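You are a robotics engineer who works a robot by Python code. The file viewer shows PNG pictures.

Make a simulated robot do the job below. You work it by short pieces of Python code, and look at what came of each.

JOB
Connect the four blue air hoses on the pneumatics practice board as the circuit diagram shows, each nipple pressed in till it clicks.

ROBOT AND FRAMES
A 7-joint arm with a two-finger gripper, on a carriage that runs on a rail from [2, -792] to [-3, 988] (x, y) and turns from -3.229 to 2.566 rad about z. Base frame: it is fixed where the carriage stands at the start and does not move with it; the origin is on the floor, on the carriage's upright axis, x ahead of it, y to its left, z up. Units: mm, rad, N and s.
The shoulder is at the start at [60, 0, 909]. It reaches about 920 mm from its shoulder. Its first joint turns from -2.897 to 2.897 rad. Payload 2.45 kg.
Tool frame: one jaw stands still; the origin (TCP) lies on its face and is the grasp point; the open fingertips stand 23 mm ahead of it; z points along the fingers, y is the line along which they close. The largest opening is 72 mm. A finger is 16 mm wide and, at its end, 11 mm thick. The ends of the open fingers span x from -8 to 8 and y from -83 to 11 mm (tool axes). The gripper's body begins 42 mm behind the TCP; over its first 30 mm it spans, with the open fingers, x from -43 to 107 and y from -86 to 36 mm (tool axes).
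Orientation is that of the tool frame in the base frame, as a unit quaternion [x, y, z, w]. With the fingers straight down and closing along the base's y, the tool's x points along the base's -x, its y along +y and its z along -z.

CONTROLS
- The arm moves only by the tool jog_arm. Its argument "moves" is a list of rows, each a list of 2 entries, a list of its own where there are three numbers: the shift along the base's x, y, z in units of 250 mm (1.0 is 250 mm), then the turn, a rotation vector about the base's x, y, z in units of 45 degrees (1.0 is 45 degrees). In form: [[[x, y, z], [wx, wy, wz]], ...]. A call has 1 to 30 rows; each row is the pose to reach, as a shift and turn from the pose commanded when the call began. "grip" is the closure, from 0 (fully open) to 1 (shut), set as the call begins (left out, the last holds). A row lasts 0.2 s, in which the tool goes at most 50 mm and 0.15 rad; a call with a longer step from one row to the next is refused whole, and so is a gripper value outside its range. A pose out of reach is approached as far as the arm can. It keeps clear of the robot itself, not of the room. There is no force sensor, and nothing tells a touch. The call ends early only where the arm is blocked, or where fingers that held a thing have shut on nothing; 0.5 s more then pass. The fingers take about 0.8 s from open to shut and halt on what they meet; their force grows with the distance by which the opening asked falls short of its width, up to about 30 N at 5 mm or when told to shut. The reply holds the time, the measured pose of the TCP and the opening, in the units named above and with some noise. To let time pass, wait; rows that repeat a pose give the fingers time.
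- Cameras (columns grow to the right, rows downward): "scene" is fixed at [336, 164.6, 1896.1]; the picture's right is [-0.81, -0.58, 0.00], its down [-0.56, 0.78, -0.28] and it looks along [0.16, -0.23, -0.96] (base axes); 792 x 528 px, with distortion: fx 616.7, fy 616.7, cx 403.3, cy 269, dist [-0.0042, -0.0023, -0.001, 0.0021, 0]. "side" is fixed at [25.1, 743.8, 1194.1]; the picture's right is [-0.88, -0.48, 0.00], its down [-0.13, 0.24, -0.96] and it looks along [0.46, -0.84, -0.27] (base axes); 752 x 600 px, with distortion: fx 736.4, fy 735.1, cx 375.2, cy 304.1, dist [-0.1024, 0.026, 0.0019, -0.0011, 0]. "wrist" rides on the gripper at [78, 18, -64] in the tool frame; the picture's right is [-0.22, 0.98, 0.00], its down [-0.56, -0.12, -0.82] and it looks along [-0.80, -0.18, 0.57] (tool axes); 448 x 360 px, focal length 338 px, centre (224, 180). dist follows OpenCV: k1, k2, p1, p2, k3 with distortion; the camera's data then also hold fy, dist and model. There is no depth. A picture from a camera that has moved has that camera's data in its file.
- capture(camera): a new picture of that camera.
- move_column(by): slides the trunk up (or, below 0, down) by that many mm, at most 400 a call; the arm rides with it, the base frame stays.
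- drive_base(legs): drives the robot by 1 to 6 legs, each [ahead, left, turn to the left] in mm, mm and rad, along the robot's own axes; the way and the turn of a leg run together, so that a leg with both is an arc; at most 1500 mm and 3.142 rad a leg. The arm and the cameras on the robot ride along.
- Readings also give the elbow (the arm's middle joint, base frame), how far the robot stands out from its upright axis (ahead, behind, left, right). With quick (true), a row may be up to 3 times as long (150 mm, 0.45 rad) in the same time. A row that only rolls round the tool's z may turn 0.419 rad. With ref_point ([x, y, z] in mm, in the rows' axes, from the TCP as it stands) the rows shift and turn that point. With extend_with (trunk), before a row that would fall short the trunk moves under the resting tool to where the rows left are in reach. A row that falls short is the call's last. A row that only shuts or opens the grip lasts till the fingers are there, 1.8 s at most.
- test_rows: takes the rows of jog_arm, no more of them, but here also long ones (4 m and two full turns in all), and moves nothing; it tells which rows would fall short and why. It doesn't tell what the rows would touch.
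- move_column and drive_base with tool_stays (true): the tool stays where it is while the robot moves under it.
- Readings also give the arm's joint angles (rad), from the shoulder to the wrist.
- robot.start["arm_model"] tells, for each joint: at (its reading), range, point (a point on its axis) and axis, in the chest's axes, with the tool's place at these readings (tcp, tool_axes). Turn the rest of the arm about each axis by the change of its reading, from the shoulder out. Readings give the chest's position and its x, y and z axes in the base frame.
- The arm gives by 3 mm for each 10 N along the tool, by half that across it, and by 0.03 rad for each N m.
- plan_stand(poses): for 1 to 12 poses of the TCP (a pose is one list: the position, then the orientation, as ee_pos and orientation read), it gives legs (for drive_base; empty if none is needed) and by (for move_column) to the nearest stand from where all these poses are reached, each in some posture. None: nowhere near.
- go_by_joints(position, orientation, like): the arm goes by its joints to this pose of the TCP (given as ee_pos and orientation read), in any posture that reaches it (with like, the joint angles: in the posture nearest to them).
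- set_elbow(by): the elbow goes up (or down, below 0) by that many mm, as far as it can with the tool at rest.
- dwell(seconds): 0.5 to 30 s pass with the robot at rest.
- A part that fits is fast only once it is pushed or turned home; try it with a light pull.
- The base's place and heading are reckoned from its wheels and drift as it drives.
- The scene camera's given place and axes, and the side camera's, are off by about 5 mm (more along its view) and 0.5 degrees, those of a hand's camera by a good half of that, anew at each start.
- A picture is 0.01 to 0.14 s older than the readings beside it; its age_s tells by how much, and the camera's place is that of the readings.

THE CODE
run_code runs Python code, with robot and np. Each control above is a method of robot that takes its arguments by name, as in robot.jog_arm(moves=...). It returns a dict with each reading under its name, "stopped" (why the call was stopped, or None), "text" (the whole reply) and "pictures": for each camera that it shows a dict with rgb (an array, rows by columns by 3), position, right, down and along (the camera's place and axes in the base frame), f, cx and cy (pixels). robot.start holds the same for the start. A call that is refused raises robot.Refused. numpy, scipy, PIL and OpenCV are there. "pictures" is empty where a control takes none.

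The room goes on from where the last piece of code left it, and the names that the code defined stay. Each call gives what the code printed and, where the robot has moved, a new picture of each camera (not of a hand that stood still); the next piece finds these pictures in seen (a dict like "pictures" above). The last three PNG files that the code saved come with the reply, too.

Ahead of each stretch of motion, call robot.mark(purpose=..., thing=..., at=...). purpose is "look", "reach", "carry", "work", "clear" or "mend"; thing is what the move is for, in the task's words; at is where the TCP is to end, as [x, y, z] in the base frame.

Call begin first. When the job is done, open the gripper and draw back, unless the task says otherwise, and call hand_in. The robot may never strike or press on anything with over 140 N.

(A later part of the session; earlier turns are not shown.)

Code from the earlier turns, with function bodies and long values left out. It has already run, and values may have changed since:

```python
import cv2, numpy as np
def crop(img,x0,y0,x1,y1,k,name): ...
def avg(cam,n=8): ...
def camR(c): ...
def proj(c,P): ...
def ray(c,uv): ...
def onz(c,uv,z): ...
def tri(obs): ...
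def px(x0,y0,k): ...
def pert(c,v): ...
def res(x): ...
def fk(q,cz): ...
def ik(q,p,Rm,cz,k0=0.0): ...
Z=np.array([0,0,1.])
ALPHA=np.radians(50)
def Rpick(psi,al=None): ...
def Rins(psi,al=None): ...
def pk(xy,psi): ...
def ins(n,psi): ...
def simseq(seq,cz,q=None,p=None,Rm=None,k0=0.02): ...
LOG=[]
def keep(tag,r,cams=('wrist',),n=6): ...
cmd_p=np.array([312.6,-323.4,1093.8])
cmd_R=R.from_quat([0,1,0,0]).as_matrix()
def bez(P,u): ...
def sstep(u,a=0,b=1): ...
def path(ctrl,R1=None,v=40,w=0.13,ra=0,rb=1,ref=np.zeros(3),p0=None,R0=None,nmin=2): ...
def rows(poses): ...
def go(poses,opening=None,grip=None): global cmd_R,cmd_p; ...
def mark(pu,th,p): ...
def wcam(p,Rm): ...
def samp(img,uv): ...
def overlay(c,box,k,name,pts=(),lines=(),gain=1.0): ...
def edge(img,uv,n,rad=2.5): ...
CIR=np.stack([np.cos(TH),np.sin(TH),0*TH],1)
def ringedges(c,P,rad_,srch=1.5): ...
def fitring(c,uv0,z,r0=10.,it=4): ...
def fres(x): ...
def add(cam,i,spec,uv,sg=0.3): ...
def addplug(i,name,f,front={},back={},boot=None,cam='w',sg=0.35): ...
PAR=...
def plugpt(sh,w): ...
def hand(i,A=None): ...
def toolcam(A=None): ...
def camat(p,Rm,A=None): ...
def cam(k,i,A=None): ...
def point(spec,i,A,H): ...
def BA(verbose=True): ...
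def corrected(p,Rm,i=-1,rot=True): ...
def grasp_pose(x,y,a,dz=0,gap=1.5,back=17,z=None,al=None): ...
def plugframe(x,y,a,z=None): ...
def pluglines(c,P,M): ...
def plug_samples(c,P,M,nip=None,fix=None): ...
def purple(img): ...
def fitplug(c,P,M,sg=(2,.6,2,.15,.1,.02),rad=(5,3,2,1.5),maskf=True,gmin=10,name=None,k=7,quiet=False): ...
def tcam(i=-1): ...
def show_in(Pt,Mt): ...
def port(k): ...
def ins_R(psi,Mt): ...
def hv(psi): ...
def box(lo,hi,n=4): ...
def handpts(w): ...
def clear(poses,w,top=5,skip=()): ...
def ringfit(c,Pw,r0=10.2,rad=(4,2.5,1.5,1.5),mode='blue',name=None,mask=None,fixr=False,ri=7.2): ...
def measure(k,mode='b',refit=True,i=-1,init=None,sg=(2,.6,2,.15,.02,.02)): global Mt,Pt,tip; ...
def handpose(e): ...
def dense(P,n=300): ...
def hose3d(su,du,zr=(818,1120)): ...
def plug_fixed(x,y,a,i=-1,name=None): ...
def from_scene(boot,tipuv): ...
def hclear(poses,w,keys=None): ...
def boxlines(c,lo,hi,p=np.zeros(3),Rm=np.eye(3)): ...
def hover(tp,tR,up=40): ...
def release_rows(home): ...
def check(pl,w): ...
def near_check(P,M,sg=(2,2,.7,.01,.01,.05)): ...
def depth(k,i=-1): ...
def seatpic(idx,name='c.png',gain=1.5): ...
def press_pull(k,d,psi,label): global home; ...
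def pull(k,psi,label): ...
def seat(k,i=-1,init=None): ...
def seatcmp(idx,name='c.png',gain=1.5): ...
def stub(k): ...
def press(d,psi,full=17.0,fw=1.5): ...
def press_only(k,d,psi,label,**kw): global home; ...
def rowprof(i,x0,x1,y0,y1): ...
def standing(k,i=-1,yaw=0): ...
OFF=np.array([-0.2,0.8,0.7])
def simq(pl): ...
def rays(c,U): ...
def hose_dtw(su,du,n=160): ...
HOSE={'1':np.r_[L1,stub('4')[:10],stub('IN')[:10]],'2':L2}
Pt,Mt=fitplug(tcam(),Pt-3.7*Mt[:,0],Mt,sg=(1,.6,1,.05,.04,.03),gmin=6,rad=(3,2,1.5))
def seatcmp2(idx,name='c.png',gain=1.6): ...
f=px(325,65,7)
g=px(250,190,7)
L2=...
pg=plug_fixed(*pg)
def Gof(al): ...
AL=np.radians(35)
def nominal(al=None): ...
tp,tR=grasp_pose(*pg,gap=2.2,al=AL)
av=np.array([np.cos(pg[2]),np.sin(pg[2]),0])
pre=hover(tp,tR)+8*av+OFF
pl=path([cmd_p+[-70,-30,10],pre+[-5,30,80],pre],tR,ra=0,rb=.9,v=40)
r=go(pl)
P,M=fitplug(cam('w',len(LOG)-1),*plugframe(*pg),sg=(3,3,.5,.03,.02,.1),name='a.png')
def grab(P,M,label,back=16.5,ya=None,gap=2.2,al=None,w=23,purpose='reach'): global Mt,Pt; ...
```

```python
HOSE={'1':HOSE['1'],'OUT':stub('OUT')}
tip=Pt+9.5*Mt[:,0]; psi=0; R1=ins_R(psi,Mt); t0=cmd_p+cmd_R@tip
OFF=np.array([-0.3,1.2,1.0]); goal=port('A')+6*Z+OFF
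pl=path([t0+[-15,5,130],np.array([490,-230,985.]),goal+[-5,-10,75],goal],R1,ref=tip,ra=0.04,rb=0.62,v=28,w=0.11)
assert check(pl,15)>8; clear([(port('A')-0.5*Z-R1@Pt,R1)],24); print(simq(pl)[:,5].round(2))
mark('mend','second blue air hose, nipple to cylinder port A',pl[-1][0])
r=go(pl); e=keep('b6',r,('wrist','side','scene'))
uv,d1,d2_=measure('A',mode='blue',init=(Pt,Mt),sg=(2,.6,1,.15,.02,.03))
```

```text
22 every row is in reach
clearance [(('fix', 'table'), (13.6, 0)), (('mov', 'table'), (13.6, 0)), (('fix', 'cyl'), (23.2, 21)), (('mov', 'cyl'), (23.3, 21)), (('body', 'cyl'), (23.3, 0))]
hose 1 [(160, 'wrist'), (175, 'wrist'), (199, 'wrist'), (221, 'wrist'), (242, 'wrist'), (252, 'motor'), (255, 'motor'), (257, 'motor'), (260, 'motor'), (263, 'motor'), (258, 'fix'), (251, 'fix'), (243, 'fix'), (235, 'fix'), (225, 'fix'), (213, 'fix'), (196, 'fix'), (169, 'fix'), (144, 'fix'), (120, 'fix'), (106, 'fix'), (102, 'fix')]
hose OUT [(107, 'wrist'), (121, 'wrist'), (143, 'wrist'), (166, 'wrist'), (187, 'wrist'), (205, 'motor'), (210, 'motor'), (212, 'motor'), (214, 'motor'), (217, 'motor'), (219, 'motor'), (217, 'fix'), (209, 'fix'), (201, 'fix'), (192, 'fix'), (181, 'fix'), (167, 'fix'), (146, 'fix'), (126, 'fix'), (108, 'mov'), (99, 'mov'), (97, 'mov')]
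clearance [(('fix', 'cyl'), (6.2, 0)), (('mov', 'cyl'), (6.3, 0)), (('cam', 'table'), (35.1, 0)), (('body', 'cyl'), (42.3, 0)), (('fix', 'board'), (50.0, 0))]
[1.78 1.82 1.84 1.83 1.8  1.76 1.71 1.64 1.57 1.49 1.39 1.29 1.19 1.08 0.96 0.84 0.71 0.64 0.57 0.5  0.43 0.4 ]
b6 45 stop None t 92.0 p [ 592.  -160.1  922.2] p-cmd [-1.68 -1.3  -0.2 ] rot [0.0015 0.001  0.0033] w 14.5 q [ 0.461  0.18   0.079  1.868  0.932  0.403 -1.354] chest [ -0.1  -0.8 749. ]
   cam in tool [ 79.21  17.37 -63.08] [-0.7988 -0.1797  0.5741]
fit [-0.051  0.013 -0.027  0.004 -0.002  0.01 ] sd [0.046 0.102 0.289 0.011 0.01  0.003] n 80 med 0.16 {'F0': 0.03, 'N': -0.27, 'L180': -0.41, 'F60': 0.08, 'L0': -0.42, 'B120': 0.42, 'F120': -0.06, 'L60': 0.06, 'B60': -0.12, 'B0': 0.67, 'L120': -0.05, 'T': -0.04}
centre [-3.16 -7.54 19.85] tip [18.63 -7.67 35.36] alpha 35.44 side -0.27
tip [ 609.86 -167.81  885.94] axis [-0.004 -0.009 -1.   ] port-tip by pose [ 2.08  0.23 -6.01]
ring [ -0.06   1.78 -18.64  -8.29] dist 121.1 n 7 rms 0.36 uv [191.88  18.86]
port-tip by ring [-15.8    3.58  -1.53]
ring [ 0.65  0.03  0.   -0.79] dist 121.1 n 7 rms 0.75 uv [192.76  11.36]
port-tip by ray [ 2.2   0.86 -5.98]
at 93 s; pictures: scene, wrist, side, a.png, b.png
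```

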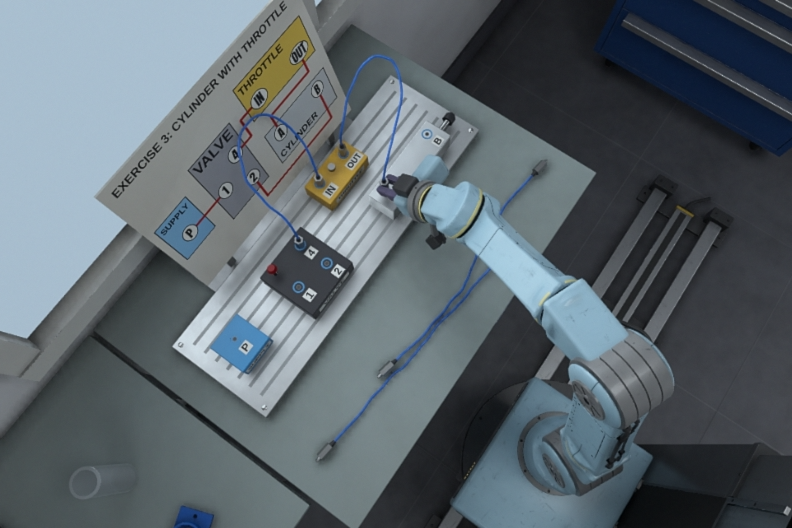

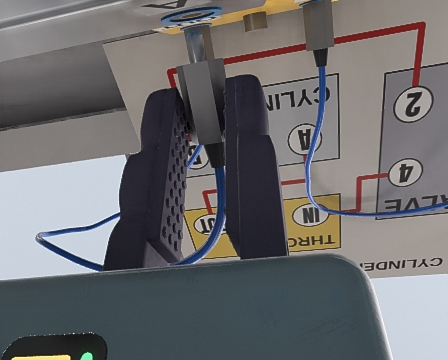

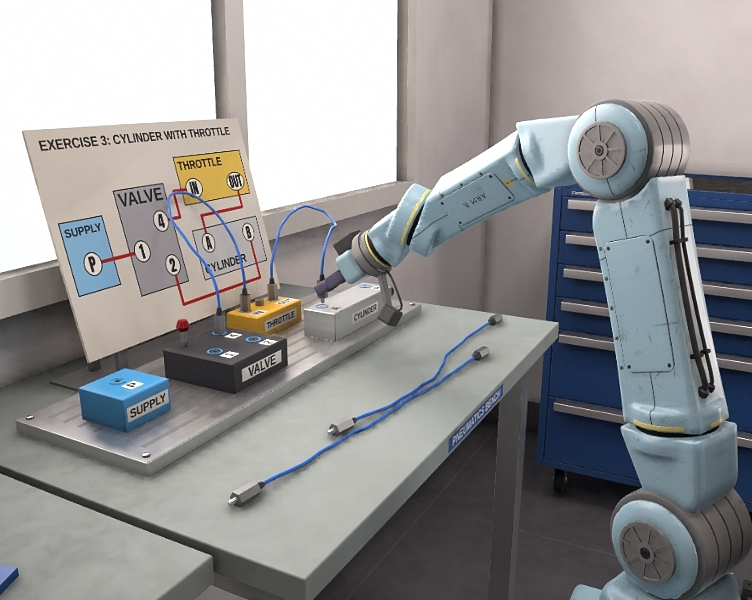

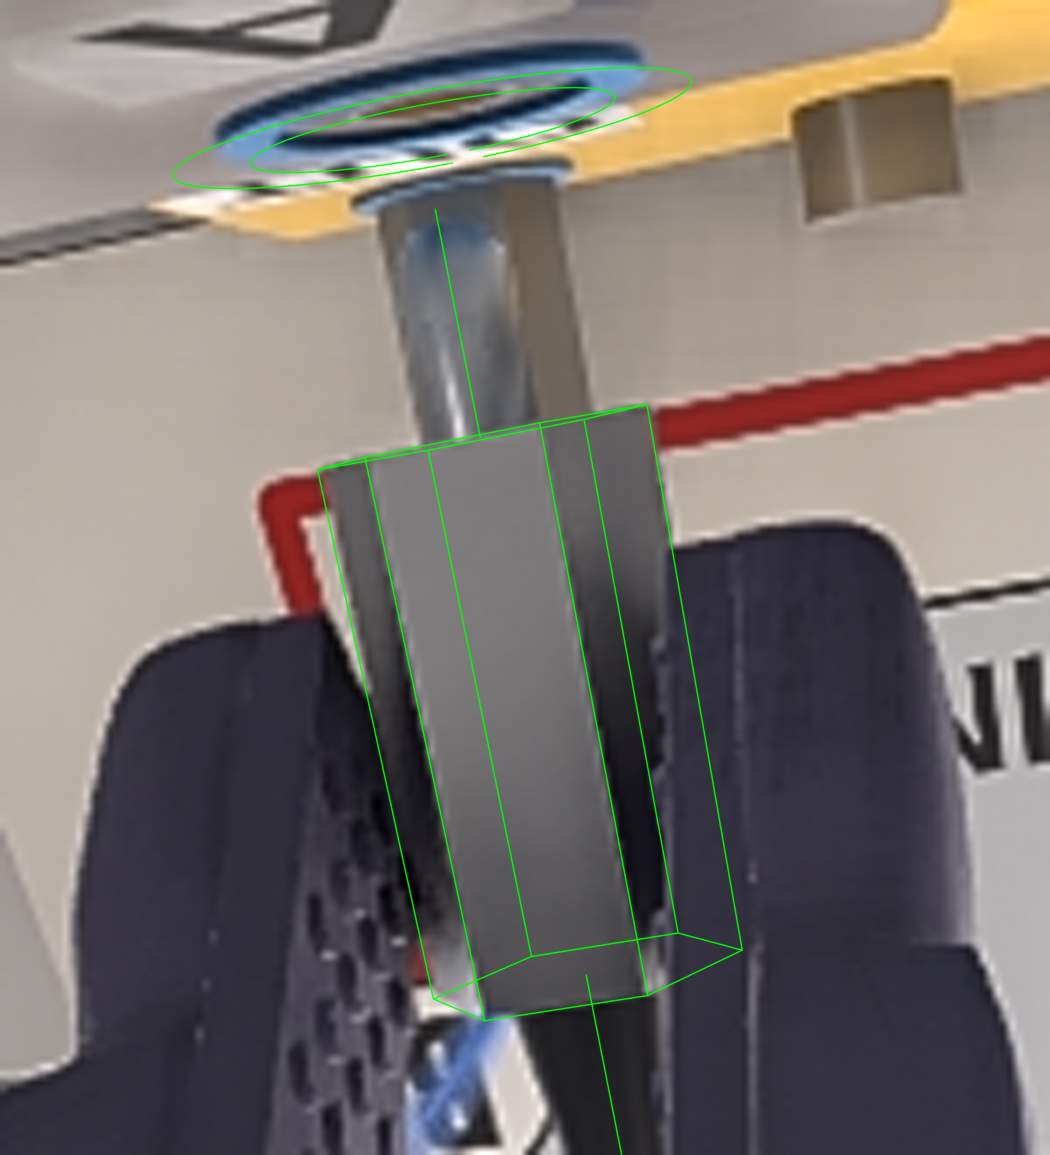

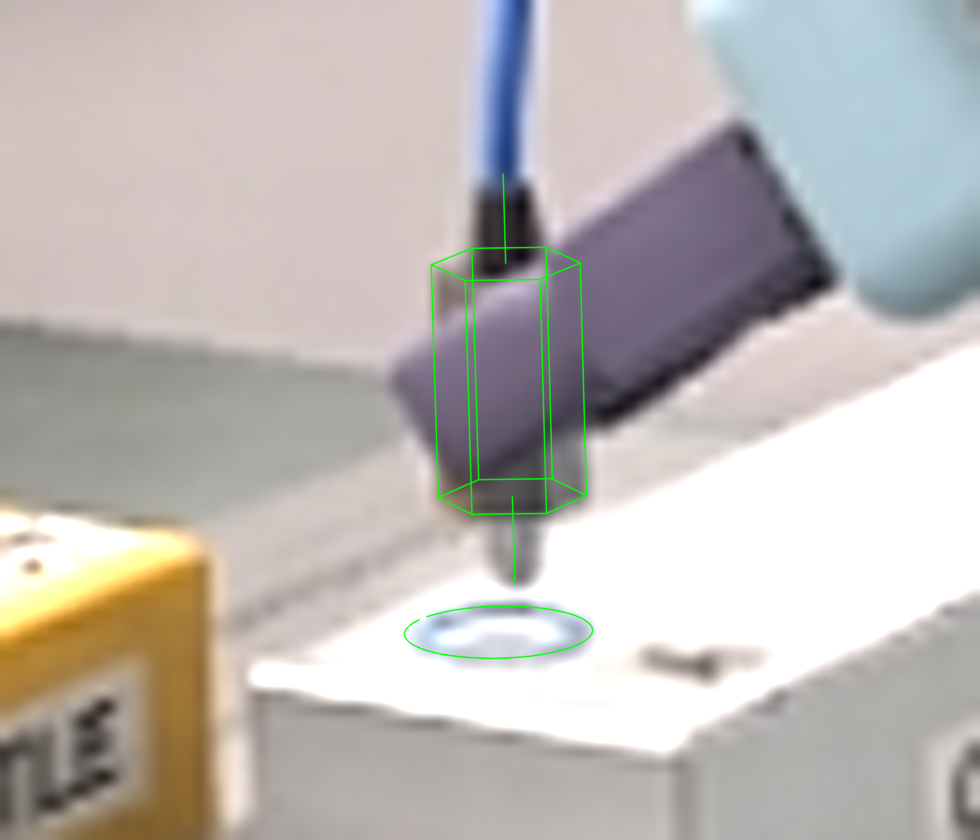

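```python
c=cam('w',len(LOG)-1); fz=px(130,0,7); hp,hR=hand(-1); T=hp+hR@tip
r1,r2=ray(c,fz(216,149)),ray(c,fz(646,64)); D=10.25/np.sin(np.arccos(r1@r2)/2); m=(r1+r2)/np.linalg.norm(r1+r2)
print(D,np.linalg.norm(port('A')-c['position']),c['position']+D*m-T,c['position']+np.linalg.norm(port('A')-c['position'])*m-T)
Q=c['position']+np.linalg.norm(port('A')-c['position'])*m
overlay(c,(150,0,240,50),16,'a.png',lines=[proj(c,Q+10.2*CIR),proj(c,Q+7.2*CIR),proj(c,port('OUT')+10.2*CIR)],gain=1.3)
print(Q-port('A'))
```

```text
124.10505847614647 121.0670486015294 [ 5.18745354 -0.3146604  -5.3865569 ] [ 2.23136482  0.24824392 -4.96920544]
[0.15608854 0.02068849 1.04414591]
at 93 s; pictures: a.png
```

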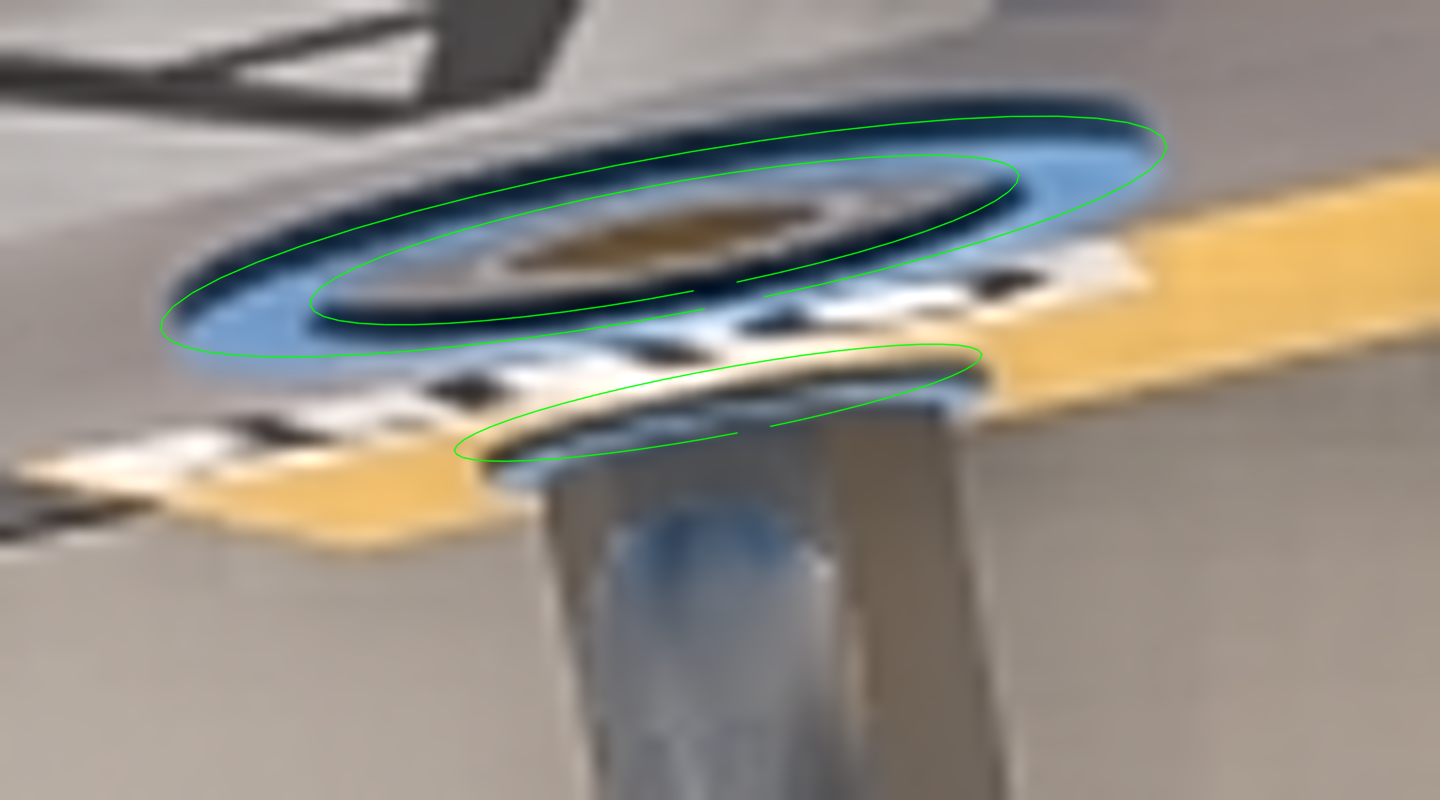

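```python
d=np.array([2.0,0.3,-4.7])
pl=press(d,psi,full=17.0,fw=1.0); home=cmd_p+d-10.3*Z
mark('mend','press the nipple into cylinder port A',pl[-1][0])
r=go(pl); keep('press',r,('wrist','side')); dd=depth('A'); print('port-tip',dd.round(2)); seat('A')
if dd[2]>8.7: pull('A',psi,'cylinder port A'); seatcmp2([-3,-2,-1])
else: seatcmp2([-2,-1])
c=cam('d',len(LOG)-1); overlay(c,(230,270,345,325),14,'b.png',lines=sum([pluglines(c,*standing(k,yaw=y)) for k,y in[('OUT',-2),('IN',3),('A',0)]],[]))
```

```text
press 46 stop None t 94.4 p [ 593.7 -159.9  905.8] p-cmd [-2.98 -1.4   5.1 ] rot [-0.0047 -0.0052 -0.0021] w 14.5 q [ 0.497  0.201  0.124  1.895  1.063  0.36  -1.475] chest [ -0.7  -0.7 749.1]
   cam in tool [ 78.99  16.99 -64.99] [-0.7998 -0.1793  0.5729]
port-tip [0.16 0.54 9.48]
centre [-3.3  -7.48 20.04] tip [18.99 -7.42 34.83] alpha 33.56 side 0.13
   front [-0.51 -0.25  0.03] axis [-0.029 -0.004 -1.   ] cmd-act [ 3.03  1.68 -5.06]
pull 47 stop None t 95.0 p [ 594.1 -160.   906.2] p-cmd [-0.78 -1.5  -3.9 ] rot [0.0042 0.0082 0.0024] w 14.5 q [ 0.476  0.199  0.101  1.887  0.997  0.377 -1.41 ] chest [  0.1  -0.9 748.7]
   cam in tool [ 78.38  16.9  -65.38] [-0.8    -0.1813  0.5719]
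port-tip [0.66 0.2  8.98]
at 95 s; pictures: scene, wrist, side, c.png, b.png
```

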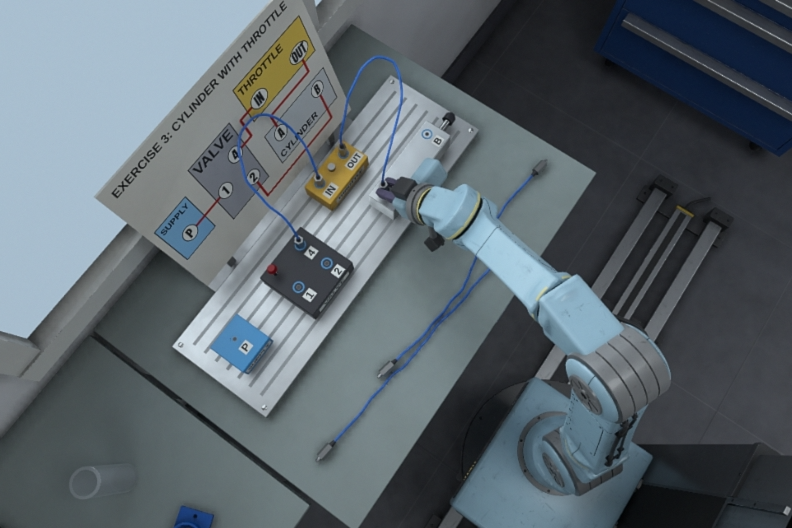

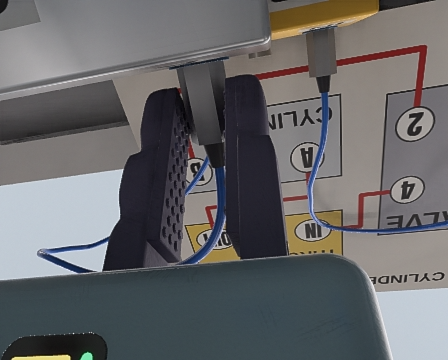

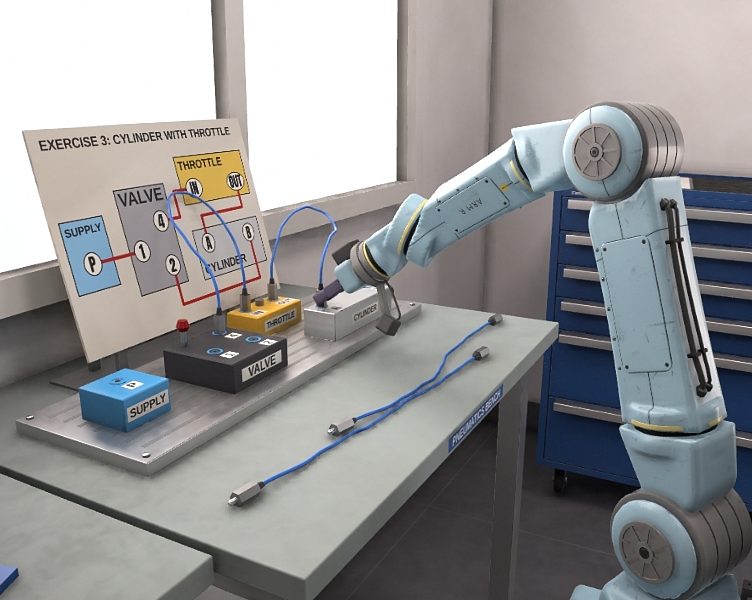

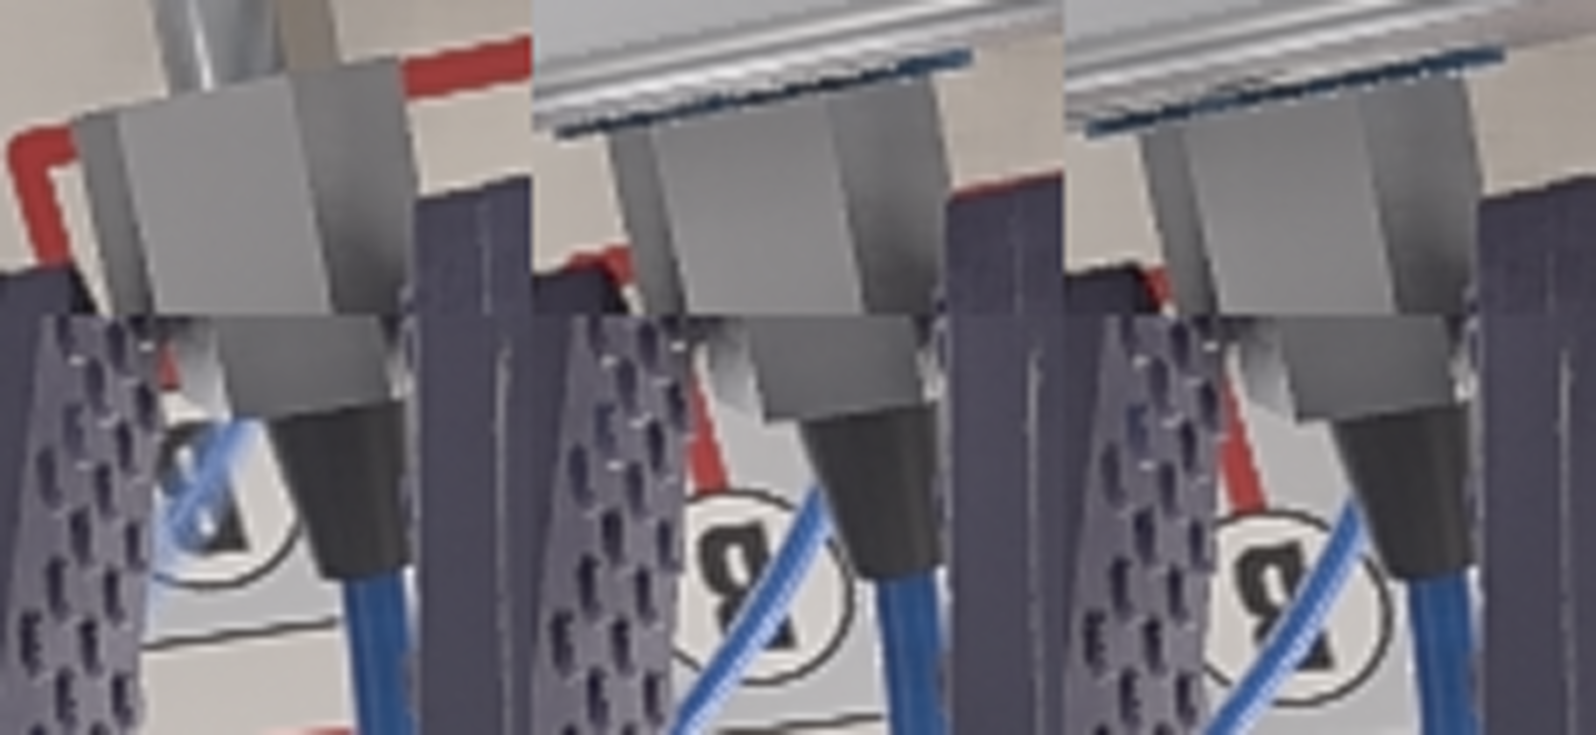

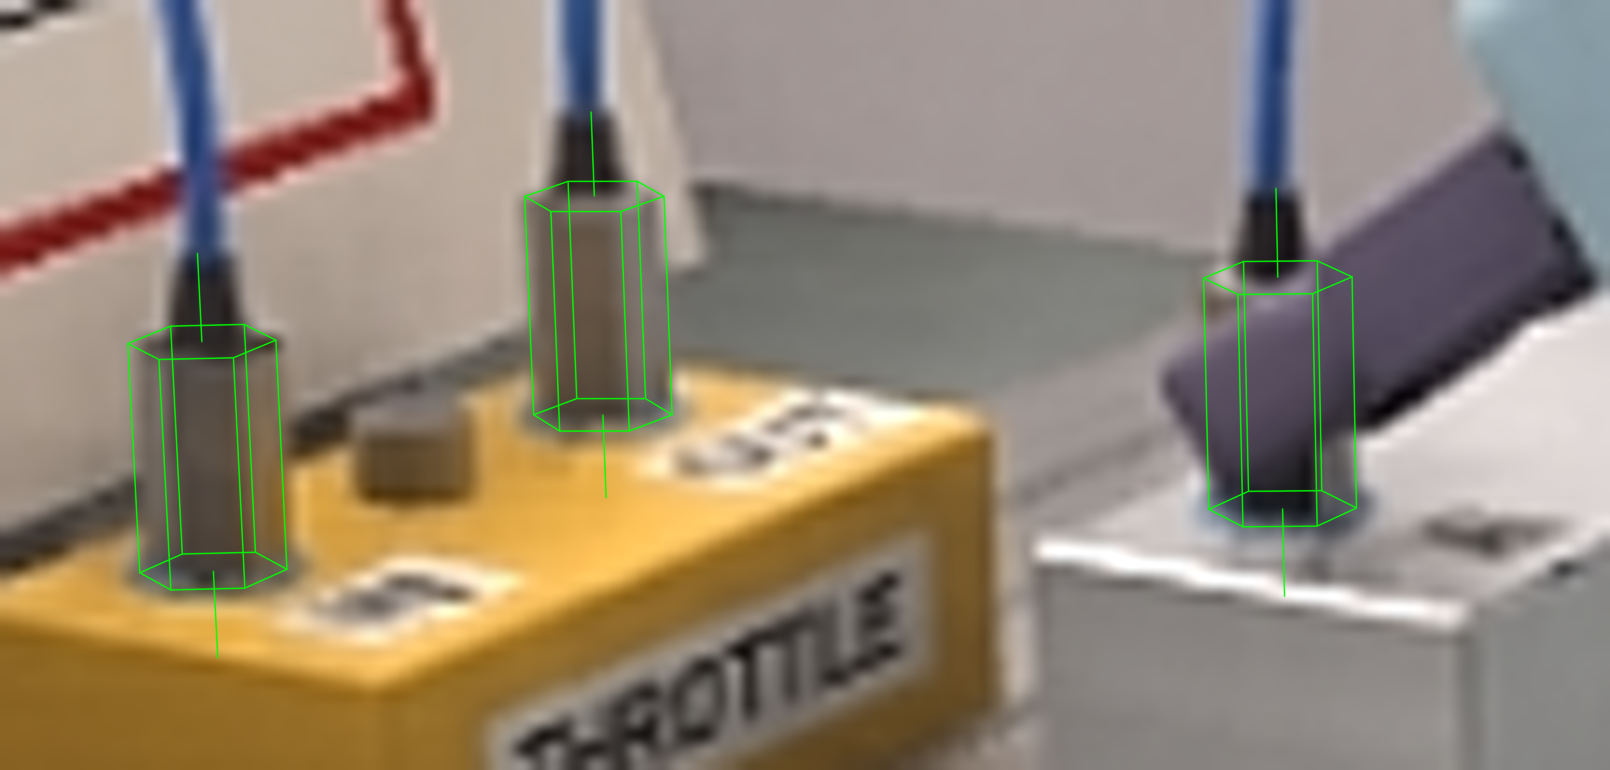

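```python
G=Gof(ALPHA); HOSE['A']=stub('A')
pg=plug_fixed(*PAR[('plug','h4R')],i=35); pg=(pg+PAR[('plug','h4R')])/2
tp,tR=grasp_pose(*pg,gap=2.2)
pre=hover(tp,tR)+OFF; rl=release_rows(home); p0=rl[-1][0]
pl=path([p0-110*cmd_R[:,2],pre+[25,0,100],pre],tR,p0=p0,ra=.2,rb=.95,v=40)
assert check(rl+pl,24)>4
mark('clear','let go of the nipple in cylinder port A',pl[1][0])
r=go(rl+pl[:2],opening=23.5)
mark('reach','third blue air hose, right nipple',pre)
r=go(pl[2:]); e=keep('pre7',r,('wrist','side','scene'))
P,M=fitplug(cam('w',len(LOG)-1),*plugframe(*pg),sg=(3,3,.5,.03,.02,.1),name='a.png'); print(P,M[:,0],np.degrees(np.arctan2(M[1,0],M[0,0])))
```

```text
fit [-1.57   0.177  0.     0.    -0.    -0.001] sd [0.173 0.197 0.01  0.001 0.001 0.016] n 96 med 0.16 {'B180': -0.23, 'F0': -0.26, 'N': 0.08, 'L180': -0.34, 'F60': 0.17, 'L0': 0.14, 'B120': -0.1, 'F120': -0.21, 'L60': -0.15, 'B60': -0.01, 'B0': -0.53, 'L120': 0.03, 'B300': -0.04, 'T': -0.56, 'B240': -0.21}
25 every row is in reach
clearance [(('fix', 'cyl'), (8.9, 1)), (('mov', 'cyl'), (9.0, 0)), (('cam', 'table'), (37.7, 1)), (('fix', 'table'), (42.1, 24)), (('mov', 'table'), (42.1, 24))]
hose 1 [(100, 'fix'), (100, 'fix'), (103, 'fix'), (113, 'fix'), (128, 'fix'), (158, 'fix'), (186, 'fix'), (203, 'fix'), (217, 'fix'), (231, 'fix'), (242, 'fix'), (251, 'mov'), (258, 'mov'), (265, 'mov'), (272, 'motor'), (271, 'body'), (269, 'body'), (267, 'body'), (266, 'body'), (266, 'body'), (265, 'body'), (261, 'body'), (256, 'wrist'), (251, 'wrist'), (252, 'wrist')]
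hose OUT [(95, 'mov'), (95, 'mov'), (99, 'mov'), (110, 'mov'), (124, 'mov'), (152, 'mov'), (177, 'mov'), (192, 'mov'), (203, 'mov'), (213, 'mov'), (222, 'mov'), (231, 'mov'), (239, 'mov'), (239, 'body'), (239, 'body'), (239, 'body'), (240, 'body'), (242, 'body'), (244, 'body'), (248, 'body'), (253, 'body'), (259, 'body'), (266, 'body'), (274, 'body'), (279, 'body')]
hose A [(7, 'fix'), (8, 'fix'), (9, 'mov'), (11, 'mov'), (22, 'mov'), (49, 'fix'), (74, 'fix'), (90, 'fix'), (102, 'mov'), (113, 'mov'), (122, 'mov'), (130, 'mov'), (138, 'mov'), (141, 'body'), (140, 'body'), (138, 'body'), (138, 'body'), (139, 'body'), (141, 'body'), (144, 'body'), (148, 'body'), (153, 'body'), (160, 'body'), (168, 'body'), (173, 'body')]
pre7 48 stop None t 100.7 p [ 356.2 -200.4  883.1] p-cmd [ 0.44 -2.05  0.18] rot [-0.0021 -0.0009  0.0028] w 23.9 q [ 0.4   -0.016  0.202  2.199 -1.375  1.346 -1.492] chest [ -0.2  -0.8 749. ]
   cam in tool [ 79.85  16.66 -64.17] [-0.8001 -0.1794  0.5725]
fit [0.215 0.68  0.736 0.002 0.012 0.008] sd [0.106 0.118 0.487 0.007 0.011 0.004] n 94 med 0.1 {'F0': -0.02, 'N': -0.87, 'L180': -0.02, 'F60': -0.13, 'L0': -0.04, 'B120': 0.11, 'F120': -0.07, 'L60': 0.06, 'B60': 0.02, 'B0': -0.26, 'L120': -0.04, 'T': 0.17}
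[ 372.57318097 -236.52242305  827.64512818] [-0.11748365 -0.99300643 -0.01165429] -96.74735959363377
at 101 s; pictures: scene, wrist, side, a.png
```

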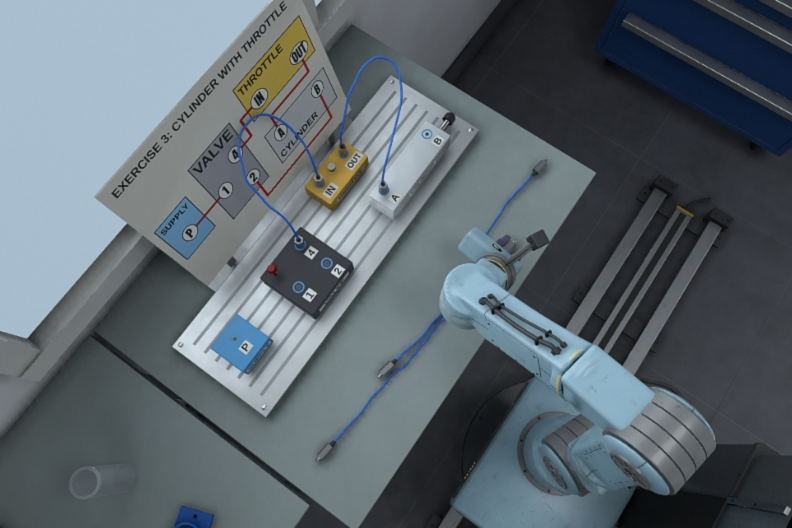

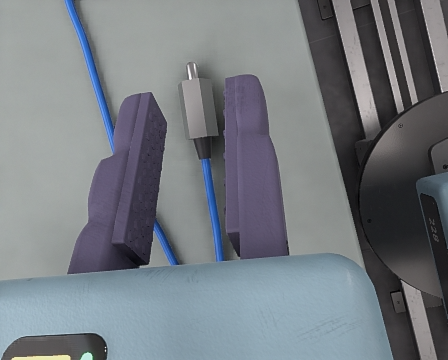

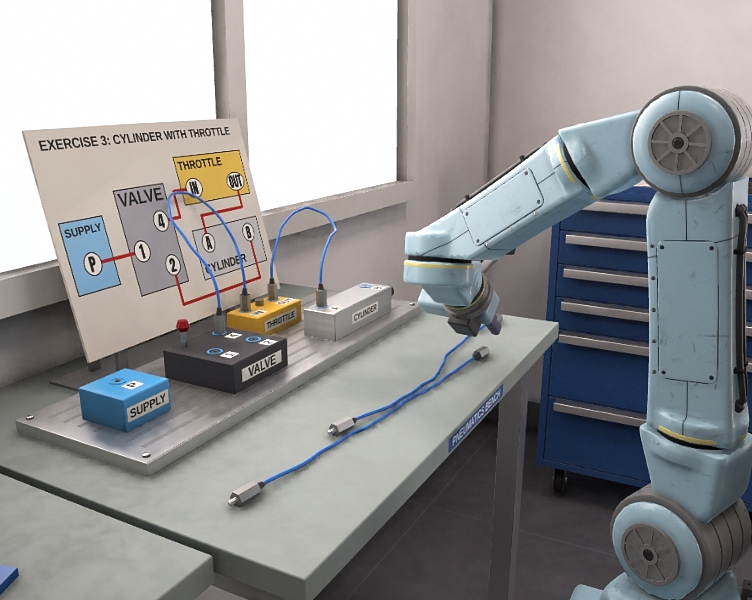

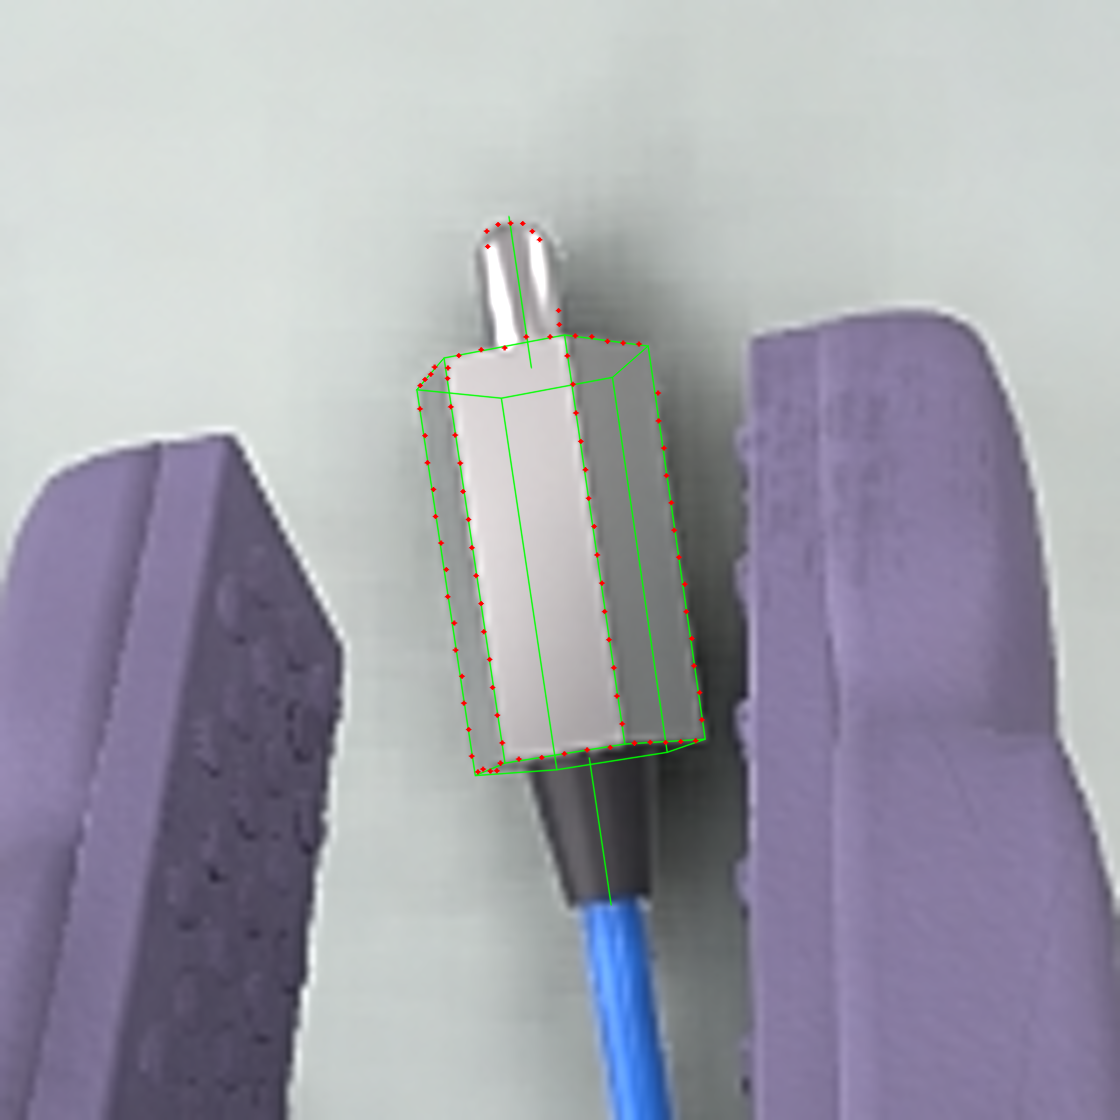

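```python
grab(P,M,'third blue air hose, right nipple')
assert 13<LOG[-1]['w']<16 and np.linalg.norm(Pt-nominal()[0])<3
tip=Pt+9.5*Mt[:,0]; psi=20; R1=ins_R(psi,Mt); t0=cmd_p+cmd_R@tip
goal=port('1')+4.5*Z+OFF
pl=path([t0+[0,30,150],np.array([370,20,1020.]),goal+[-25,0,95],goal],R1,ref=tip,ra=0.06,rb=0.75,v=35,w=0.12)
print([(p+Rm@tip).round().tolist() for p,Rm in pl])
assert check(pl[1:],15)>10; clear([(port('1')-0.5*Z-R1@Pt,R1)],24); print(simq(pl)[:,5].round(2))
```

```text
clearance [(('body', 'board'), (100.8, 0)), (('body', 'cyl'), (125.3, 0)), (('mov', 'board'), (140.4, 0)), (('wrist', 'board'), (145.5, 0)), (('motor', 'board'), (146.1, 0))]
g 49 stop None t 101.8 p [ 364.  -206.7  841.2] p-cmd [-1.11 -1.31 -0.09] rot [-0.0008  0.0001  0.0006] w 23.9 q [ 0.398  0.068  0.197  2.253 -1.424  1.262 -1.332] chest [ -0.1  -0.8 749. ]
   cam in tool [ 77.89  17.03 -65.4 ] [-0.8    -0.1778  0.573 ]
centre [ -3.1  -10.4   17.78] tip [ 13.86 -10.4   38.47] alpha 50.66 side -0.00
shift to ideal [ 1.66 -0.43  1.01]
c 50 stop None t 102.4 p [ 366.5 -207.5  841.9] p-cmd [-0.21 -1.19  0.  ] rot [-0.0008  0.0001  0.0006] w 14.9 q [ 0.398  0.072  0.197  2.25  -1.424  1.264 -1.332] chest [  0.   -0.8 749. ]
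   cam in tool [ 78.63  16.59 -64.51] [-0.7992 -0.1781  0.5742]
fit [-0.681 -0.398  1.683 -0.064  0.033  0.015] sd [0.134 0.204 0.631 0.015 0.014 0.006] n 53 med 0.29 {'N': 0.58, 'F60': 0.14, 'L0': -0.79, 'F120': 0.44, 'L60': 0.19, 'B60': -0.07, 'L120': -0.21, 'T': -0.02}
centre [-3.17 -7.   16.65] tip [13.32 -7.37 37.71] alpha 51.94 side -0.78
[[370.0, -240.0, 843.0], [370.0, -229.0, 868.0], [372.0, -211.0, 895.0], [374.0, -191.0, 916.0], [379.0, -172.0, 931.0], [384.0, -154.0, 943.0], [390.0, -135.0, 953.0], [397.0, -118.0, 960.0], [405.0, -101.0, 967.0], [414.0, -84.0, 971.0], [425.0, -67.0, 975.0], [436.0, -51.0, 977.0], [449.0, -36.0, 978.0], [464.0, -20.0, 978.0], [481.0, -5.0, 976.0], [500.0, 10.0, 973.0], [523.0, 25.0, 966.0], [552.0, 41.0, 954.0], [580.0, 52.0, 939.0], [605.0, 59.0, 918.0], [622.0, 62.0, 896.0], [628.0, 63.0, 882.0]]
21 every row is in reach
clearance [(('mov', 'valve'), (20.5, 20)), (('fix', 'valve'), (20.8, 20)), (('mov', 'lever'), (25.2, 20)), (('fix', 'lever'), (32.1, 20)), (('fix', 'table'), (41.8, 0))]
hose 1 [(242, 'wrist'), (247, 'body'), (244, 'body'), (244, 'body'), (244, 'body'), (243, 'body'), (242, 'body'), (240, 'body'), (239, 'body'), (236, 'mov'), (224, 'mov'), (212, 'mov'), (198, 'mov'), (183, 'mov'), (165, 'mov'), (144, 'mov'), (117, 'mov'), (91, 'mov'), (70, 'mov'), (58, 'mov'), (48, 'body')]
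hose OUT [(268, 'body'), (267, 'body'), (265, 'body'), (264, 'body'), (262, 'body'), (262, 'body'), (262, 'body'), (263, 'body'), (264, 'body'), (264, 'body'), (263, 'body'), (261, 'body'), (258, 'body'), (253, 'body'), (246, 'body'), (237, 'body'), (224, 'body'), (212, 'body'), (202, 'body'), (196, 'body'), (194, 'body')]
hose A [(162, 'body'), (161, 'body'), (159, 'body'), (158, 'body'), (157, 'body'), (157, 'body'), (159, 'body'), (161, 'body'), (164, 'body'), (166, 'body'), (167, 'body'), (167, 'body'), (165, 'body'), (163, 'body'), (158, 'body'), (153, 'body'), (147, 'body'), (146, 'body'), (144, 'body'), (142, 'body'), (141, 'body')]
clearance [(('mov', 'valve'), (4.9, 0)), (('fix', 'valve'), (5.3, 0)), (('mov', 'lever'), (25.3, 0)), (('fix', 'lever'), (31.8, 0)), (('mov', 'board'), (45.1, 0))]
[1.3  1.37 1.44 1.52 1.58 1.64 1.67 1.69 1.69 1.68 1.64 1.59 1.52 1.43 1.33 1.21 1.07 0.91 0.86 0.8  0.73 0.69]
at 102 s; pictures: scene, wrist, side, a.png
```

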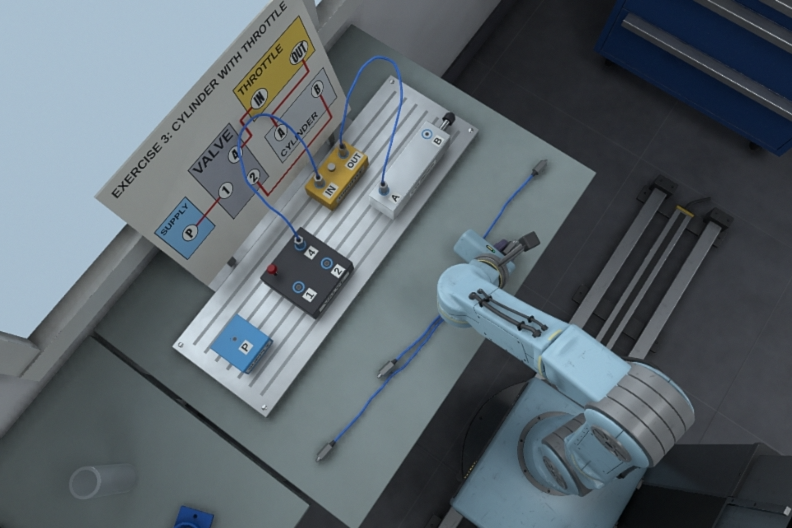

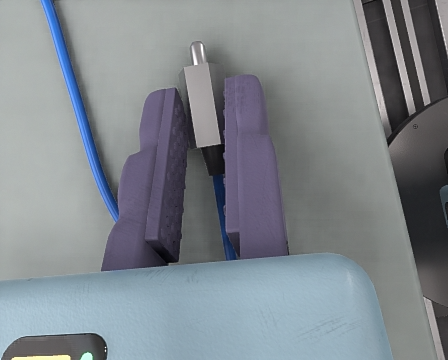

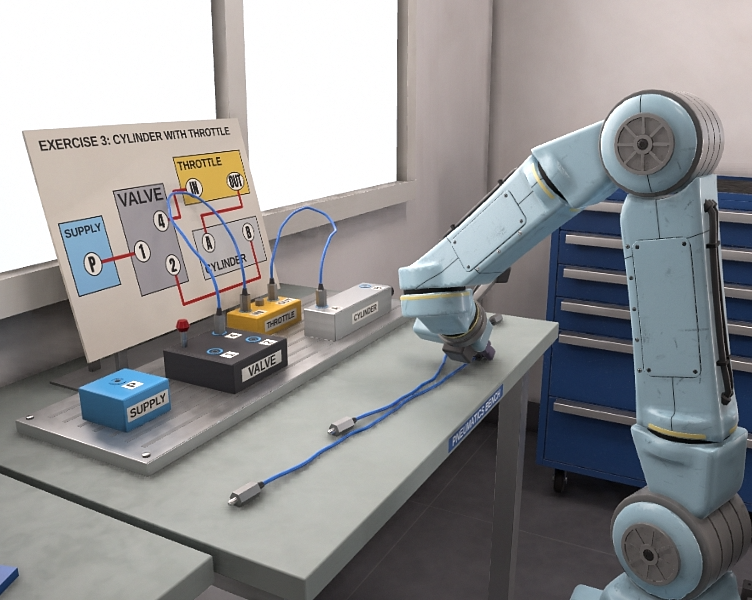

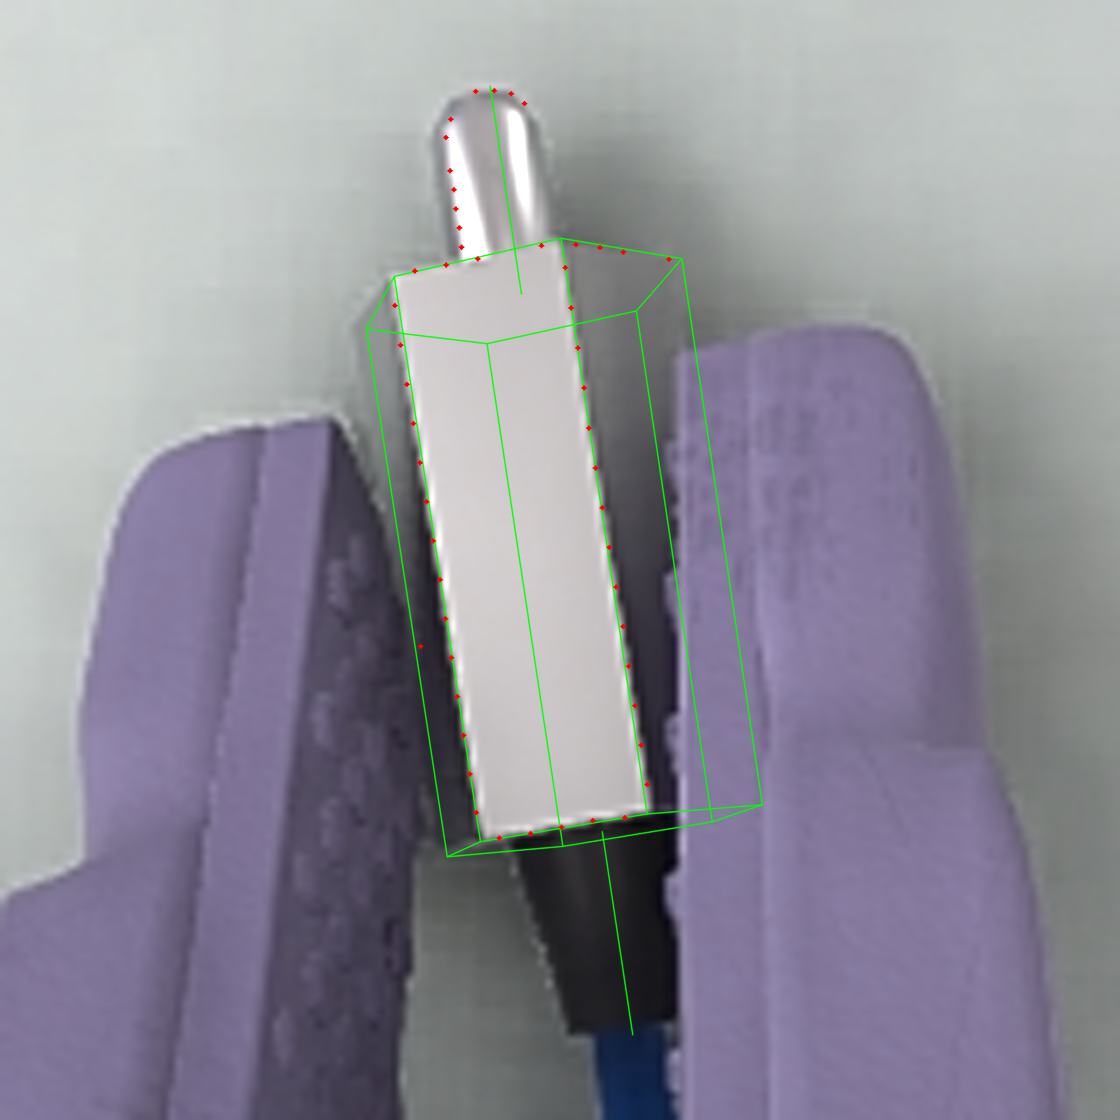

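```python
import inspect
Pt,Mt=fitplug(tcam(),*nominal(),sg=(2,.6,.5,.02,.008,.03),name='a.png'); show_in(Pt,Mt)
tip=Pt+9.5*Mt[:,0]; psi=20; R1=ins_R(psi,Mt); t0=cmd_p+cmd_R@tip; goal=port('1')+4.5*Z+OFF
pl=path([t0+[0,30,150],np.array([370,20,1020.]),goal+[-25,0,95],goal],R1,ref=tip,ra=0.06,rb=0.75,v=35,w=0.12)
check(pl,15)
for p_,R_ in pl: print((p_+R_@tip).round(0), end=' ')
from PIL import Image
s_=avg('scene',4)[0]; d_=avg('side',4)[0]
crop(s_['rgb'],0,0,792,528,2,'b.png'); crop(d_['rgb'],0,0,752,600,2,'c.png')
```

```text
fit [-0.366  0.392  0.474  0.017  0.002  0.013] sd [0.074 0.128 0.316 0.014 0.006 0.004] n 62 med 0.16 {'F0': 0.21, 'N': -0.91, 'F60': -0.05, 'L0': -0.36, 'F120': -0.14, 'L60': 0.12, 'B60': 0.08, 'B0': -0.4, 'L120': -0.13, 'T': 0.03}
centre [-3.89 -7.79 17.67] tip [13.27 -8.14 38.19] alpha 50.10 side -0.75
22 every row is in reach
clearance [(('fix', 'table'), (15.9, 0)), (('mov', 'table'), (15.9, 0)), (('mov', 'valve'), (20.7, 21)), (('fix', 'valve'), (21.0, 21)), (('mov', 'lever'), (26.3, 21))]
hose 1 [(239, 'wrist'), (242, 'wrist'), (247, 'body'), (245, 'body'), (245, 'body'), (245, 'body'), (244, 'body'), (243, 'body'), (242, 'body'), (241, 'body'), (237, 'mov'), (225, 'mov'), (213, 'mov'), (199, 'mov'), (184, 'mov'), (167, 'mov'), (146, 'mov'), (119, 'mov'), (93, 'mov'), (71, 'mov'), (59, 'mov'), (51, 'body')]
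hose OUT [(268, 'body'), (268, 'body'), (267, 'body'), (265, 'body'), (264, 'body'), (263, 'body'), (263, 'body'), (264, 'body'), (265, 'body'), (265, 'body'), (265, 'body'), (265, 'body'), (263, 'body'), (260, 'body'), (255, 'body'), (249, 'body'), (239, 'body'), (226, 'body'), (214, 'body'), (203, 'body'), (197, 'body'), (195, 'body')]
hose A [(162, 'body'), (162, 'body'), (161, 'body'), (159, 'body'), (158, 'body'), (158, 'body'), (158, 'body'), (160, 'body'), (163, 'body'), (165, 'body'), (167, 'body'), (168, 'body'), (168, 'body'), (167, 'body'), (164, 'body'), (160, 'body'), (154, 'body'), (148, 'body'), (147, 'body'), (145, 'body'), (142, 'body'), (141, 'body')]
[ 370. -241.  842.] [ 371. -230.  868.] [ 372. -211.  895.] [ 375. -191.  915.] [ 379. -172.  931.] [ 384. -154.  943.] [ 390. -136.  952.] [ 397. -118.  960.] [ 405. -101.  966.] [415. -84. 971.] [425. -68. 975.] [437. -52. 977.] [449. -36. 978.] [464. -21. 978.] [480.  -6. 976.] [499.   9. 973.] [522.  25. 966.] [551.  40. 955.] [579.  51. 939.] [605.  59. 919.] [622.  62. 896.] [628.  63. 882.]
at 102 s; pictures: scene, wrist, side, a.png, b.png, c.png
```

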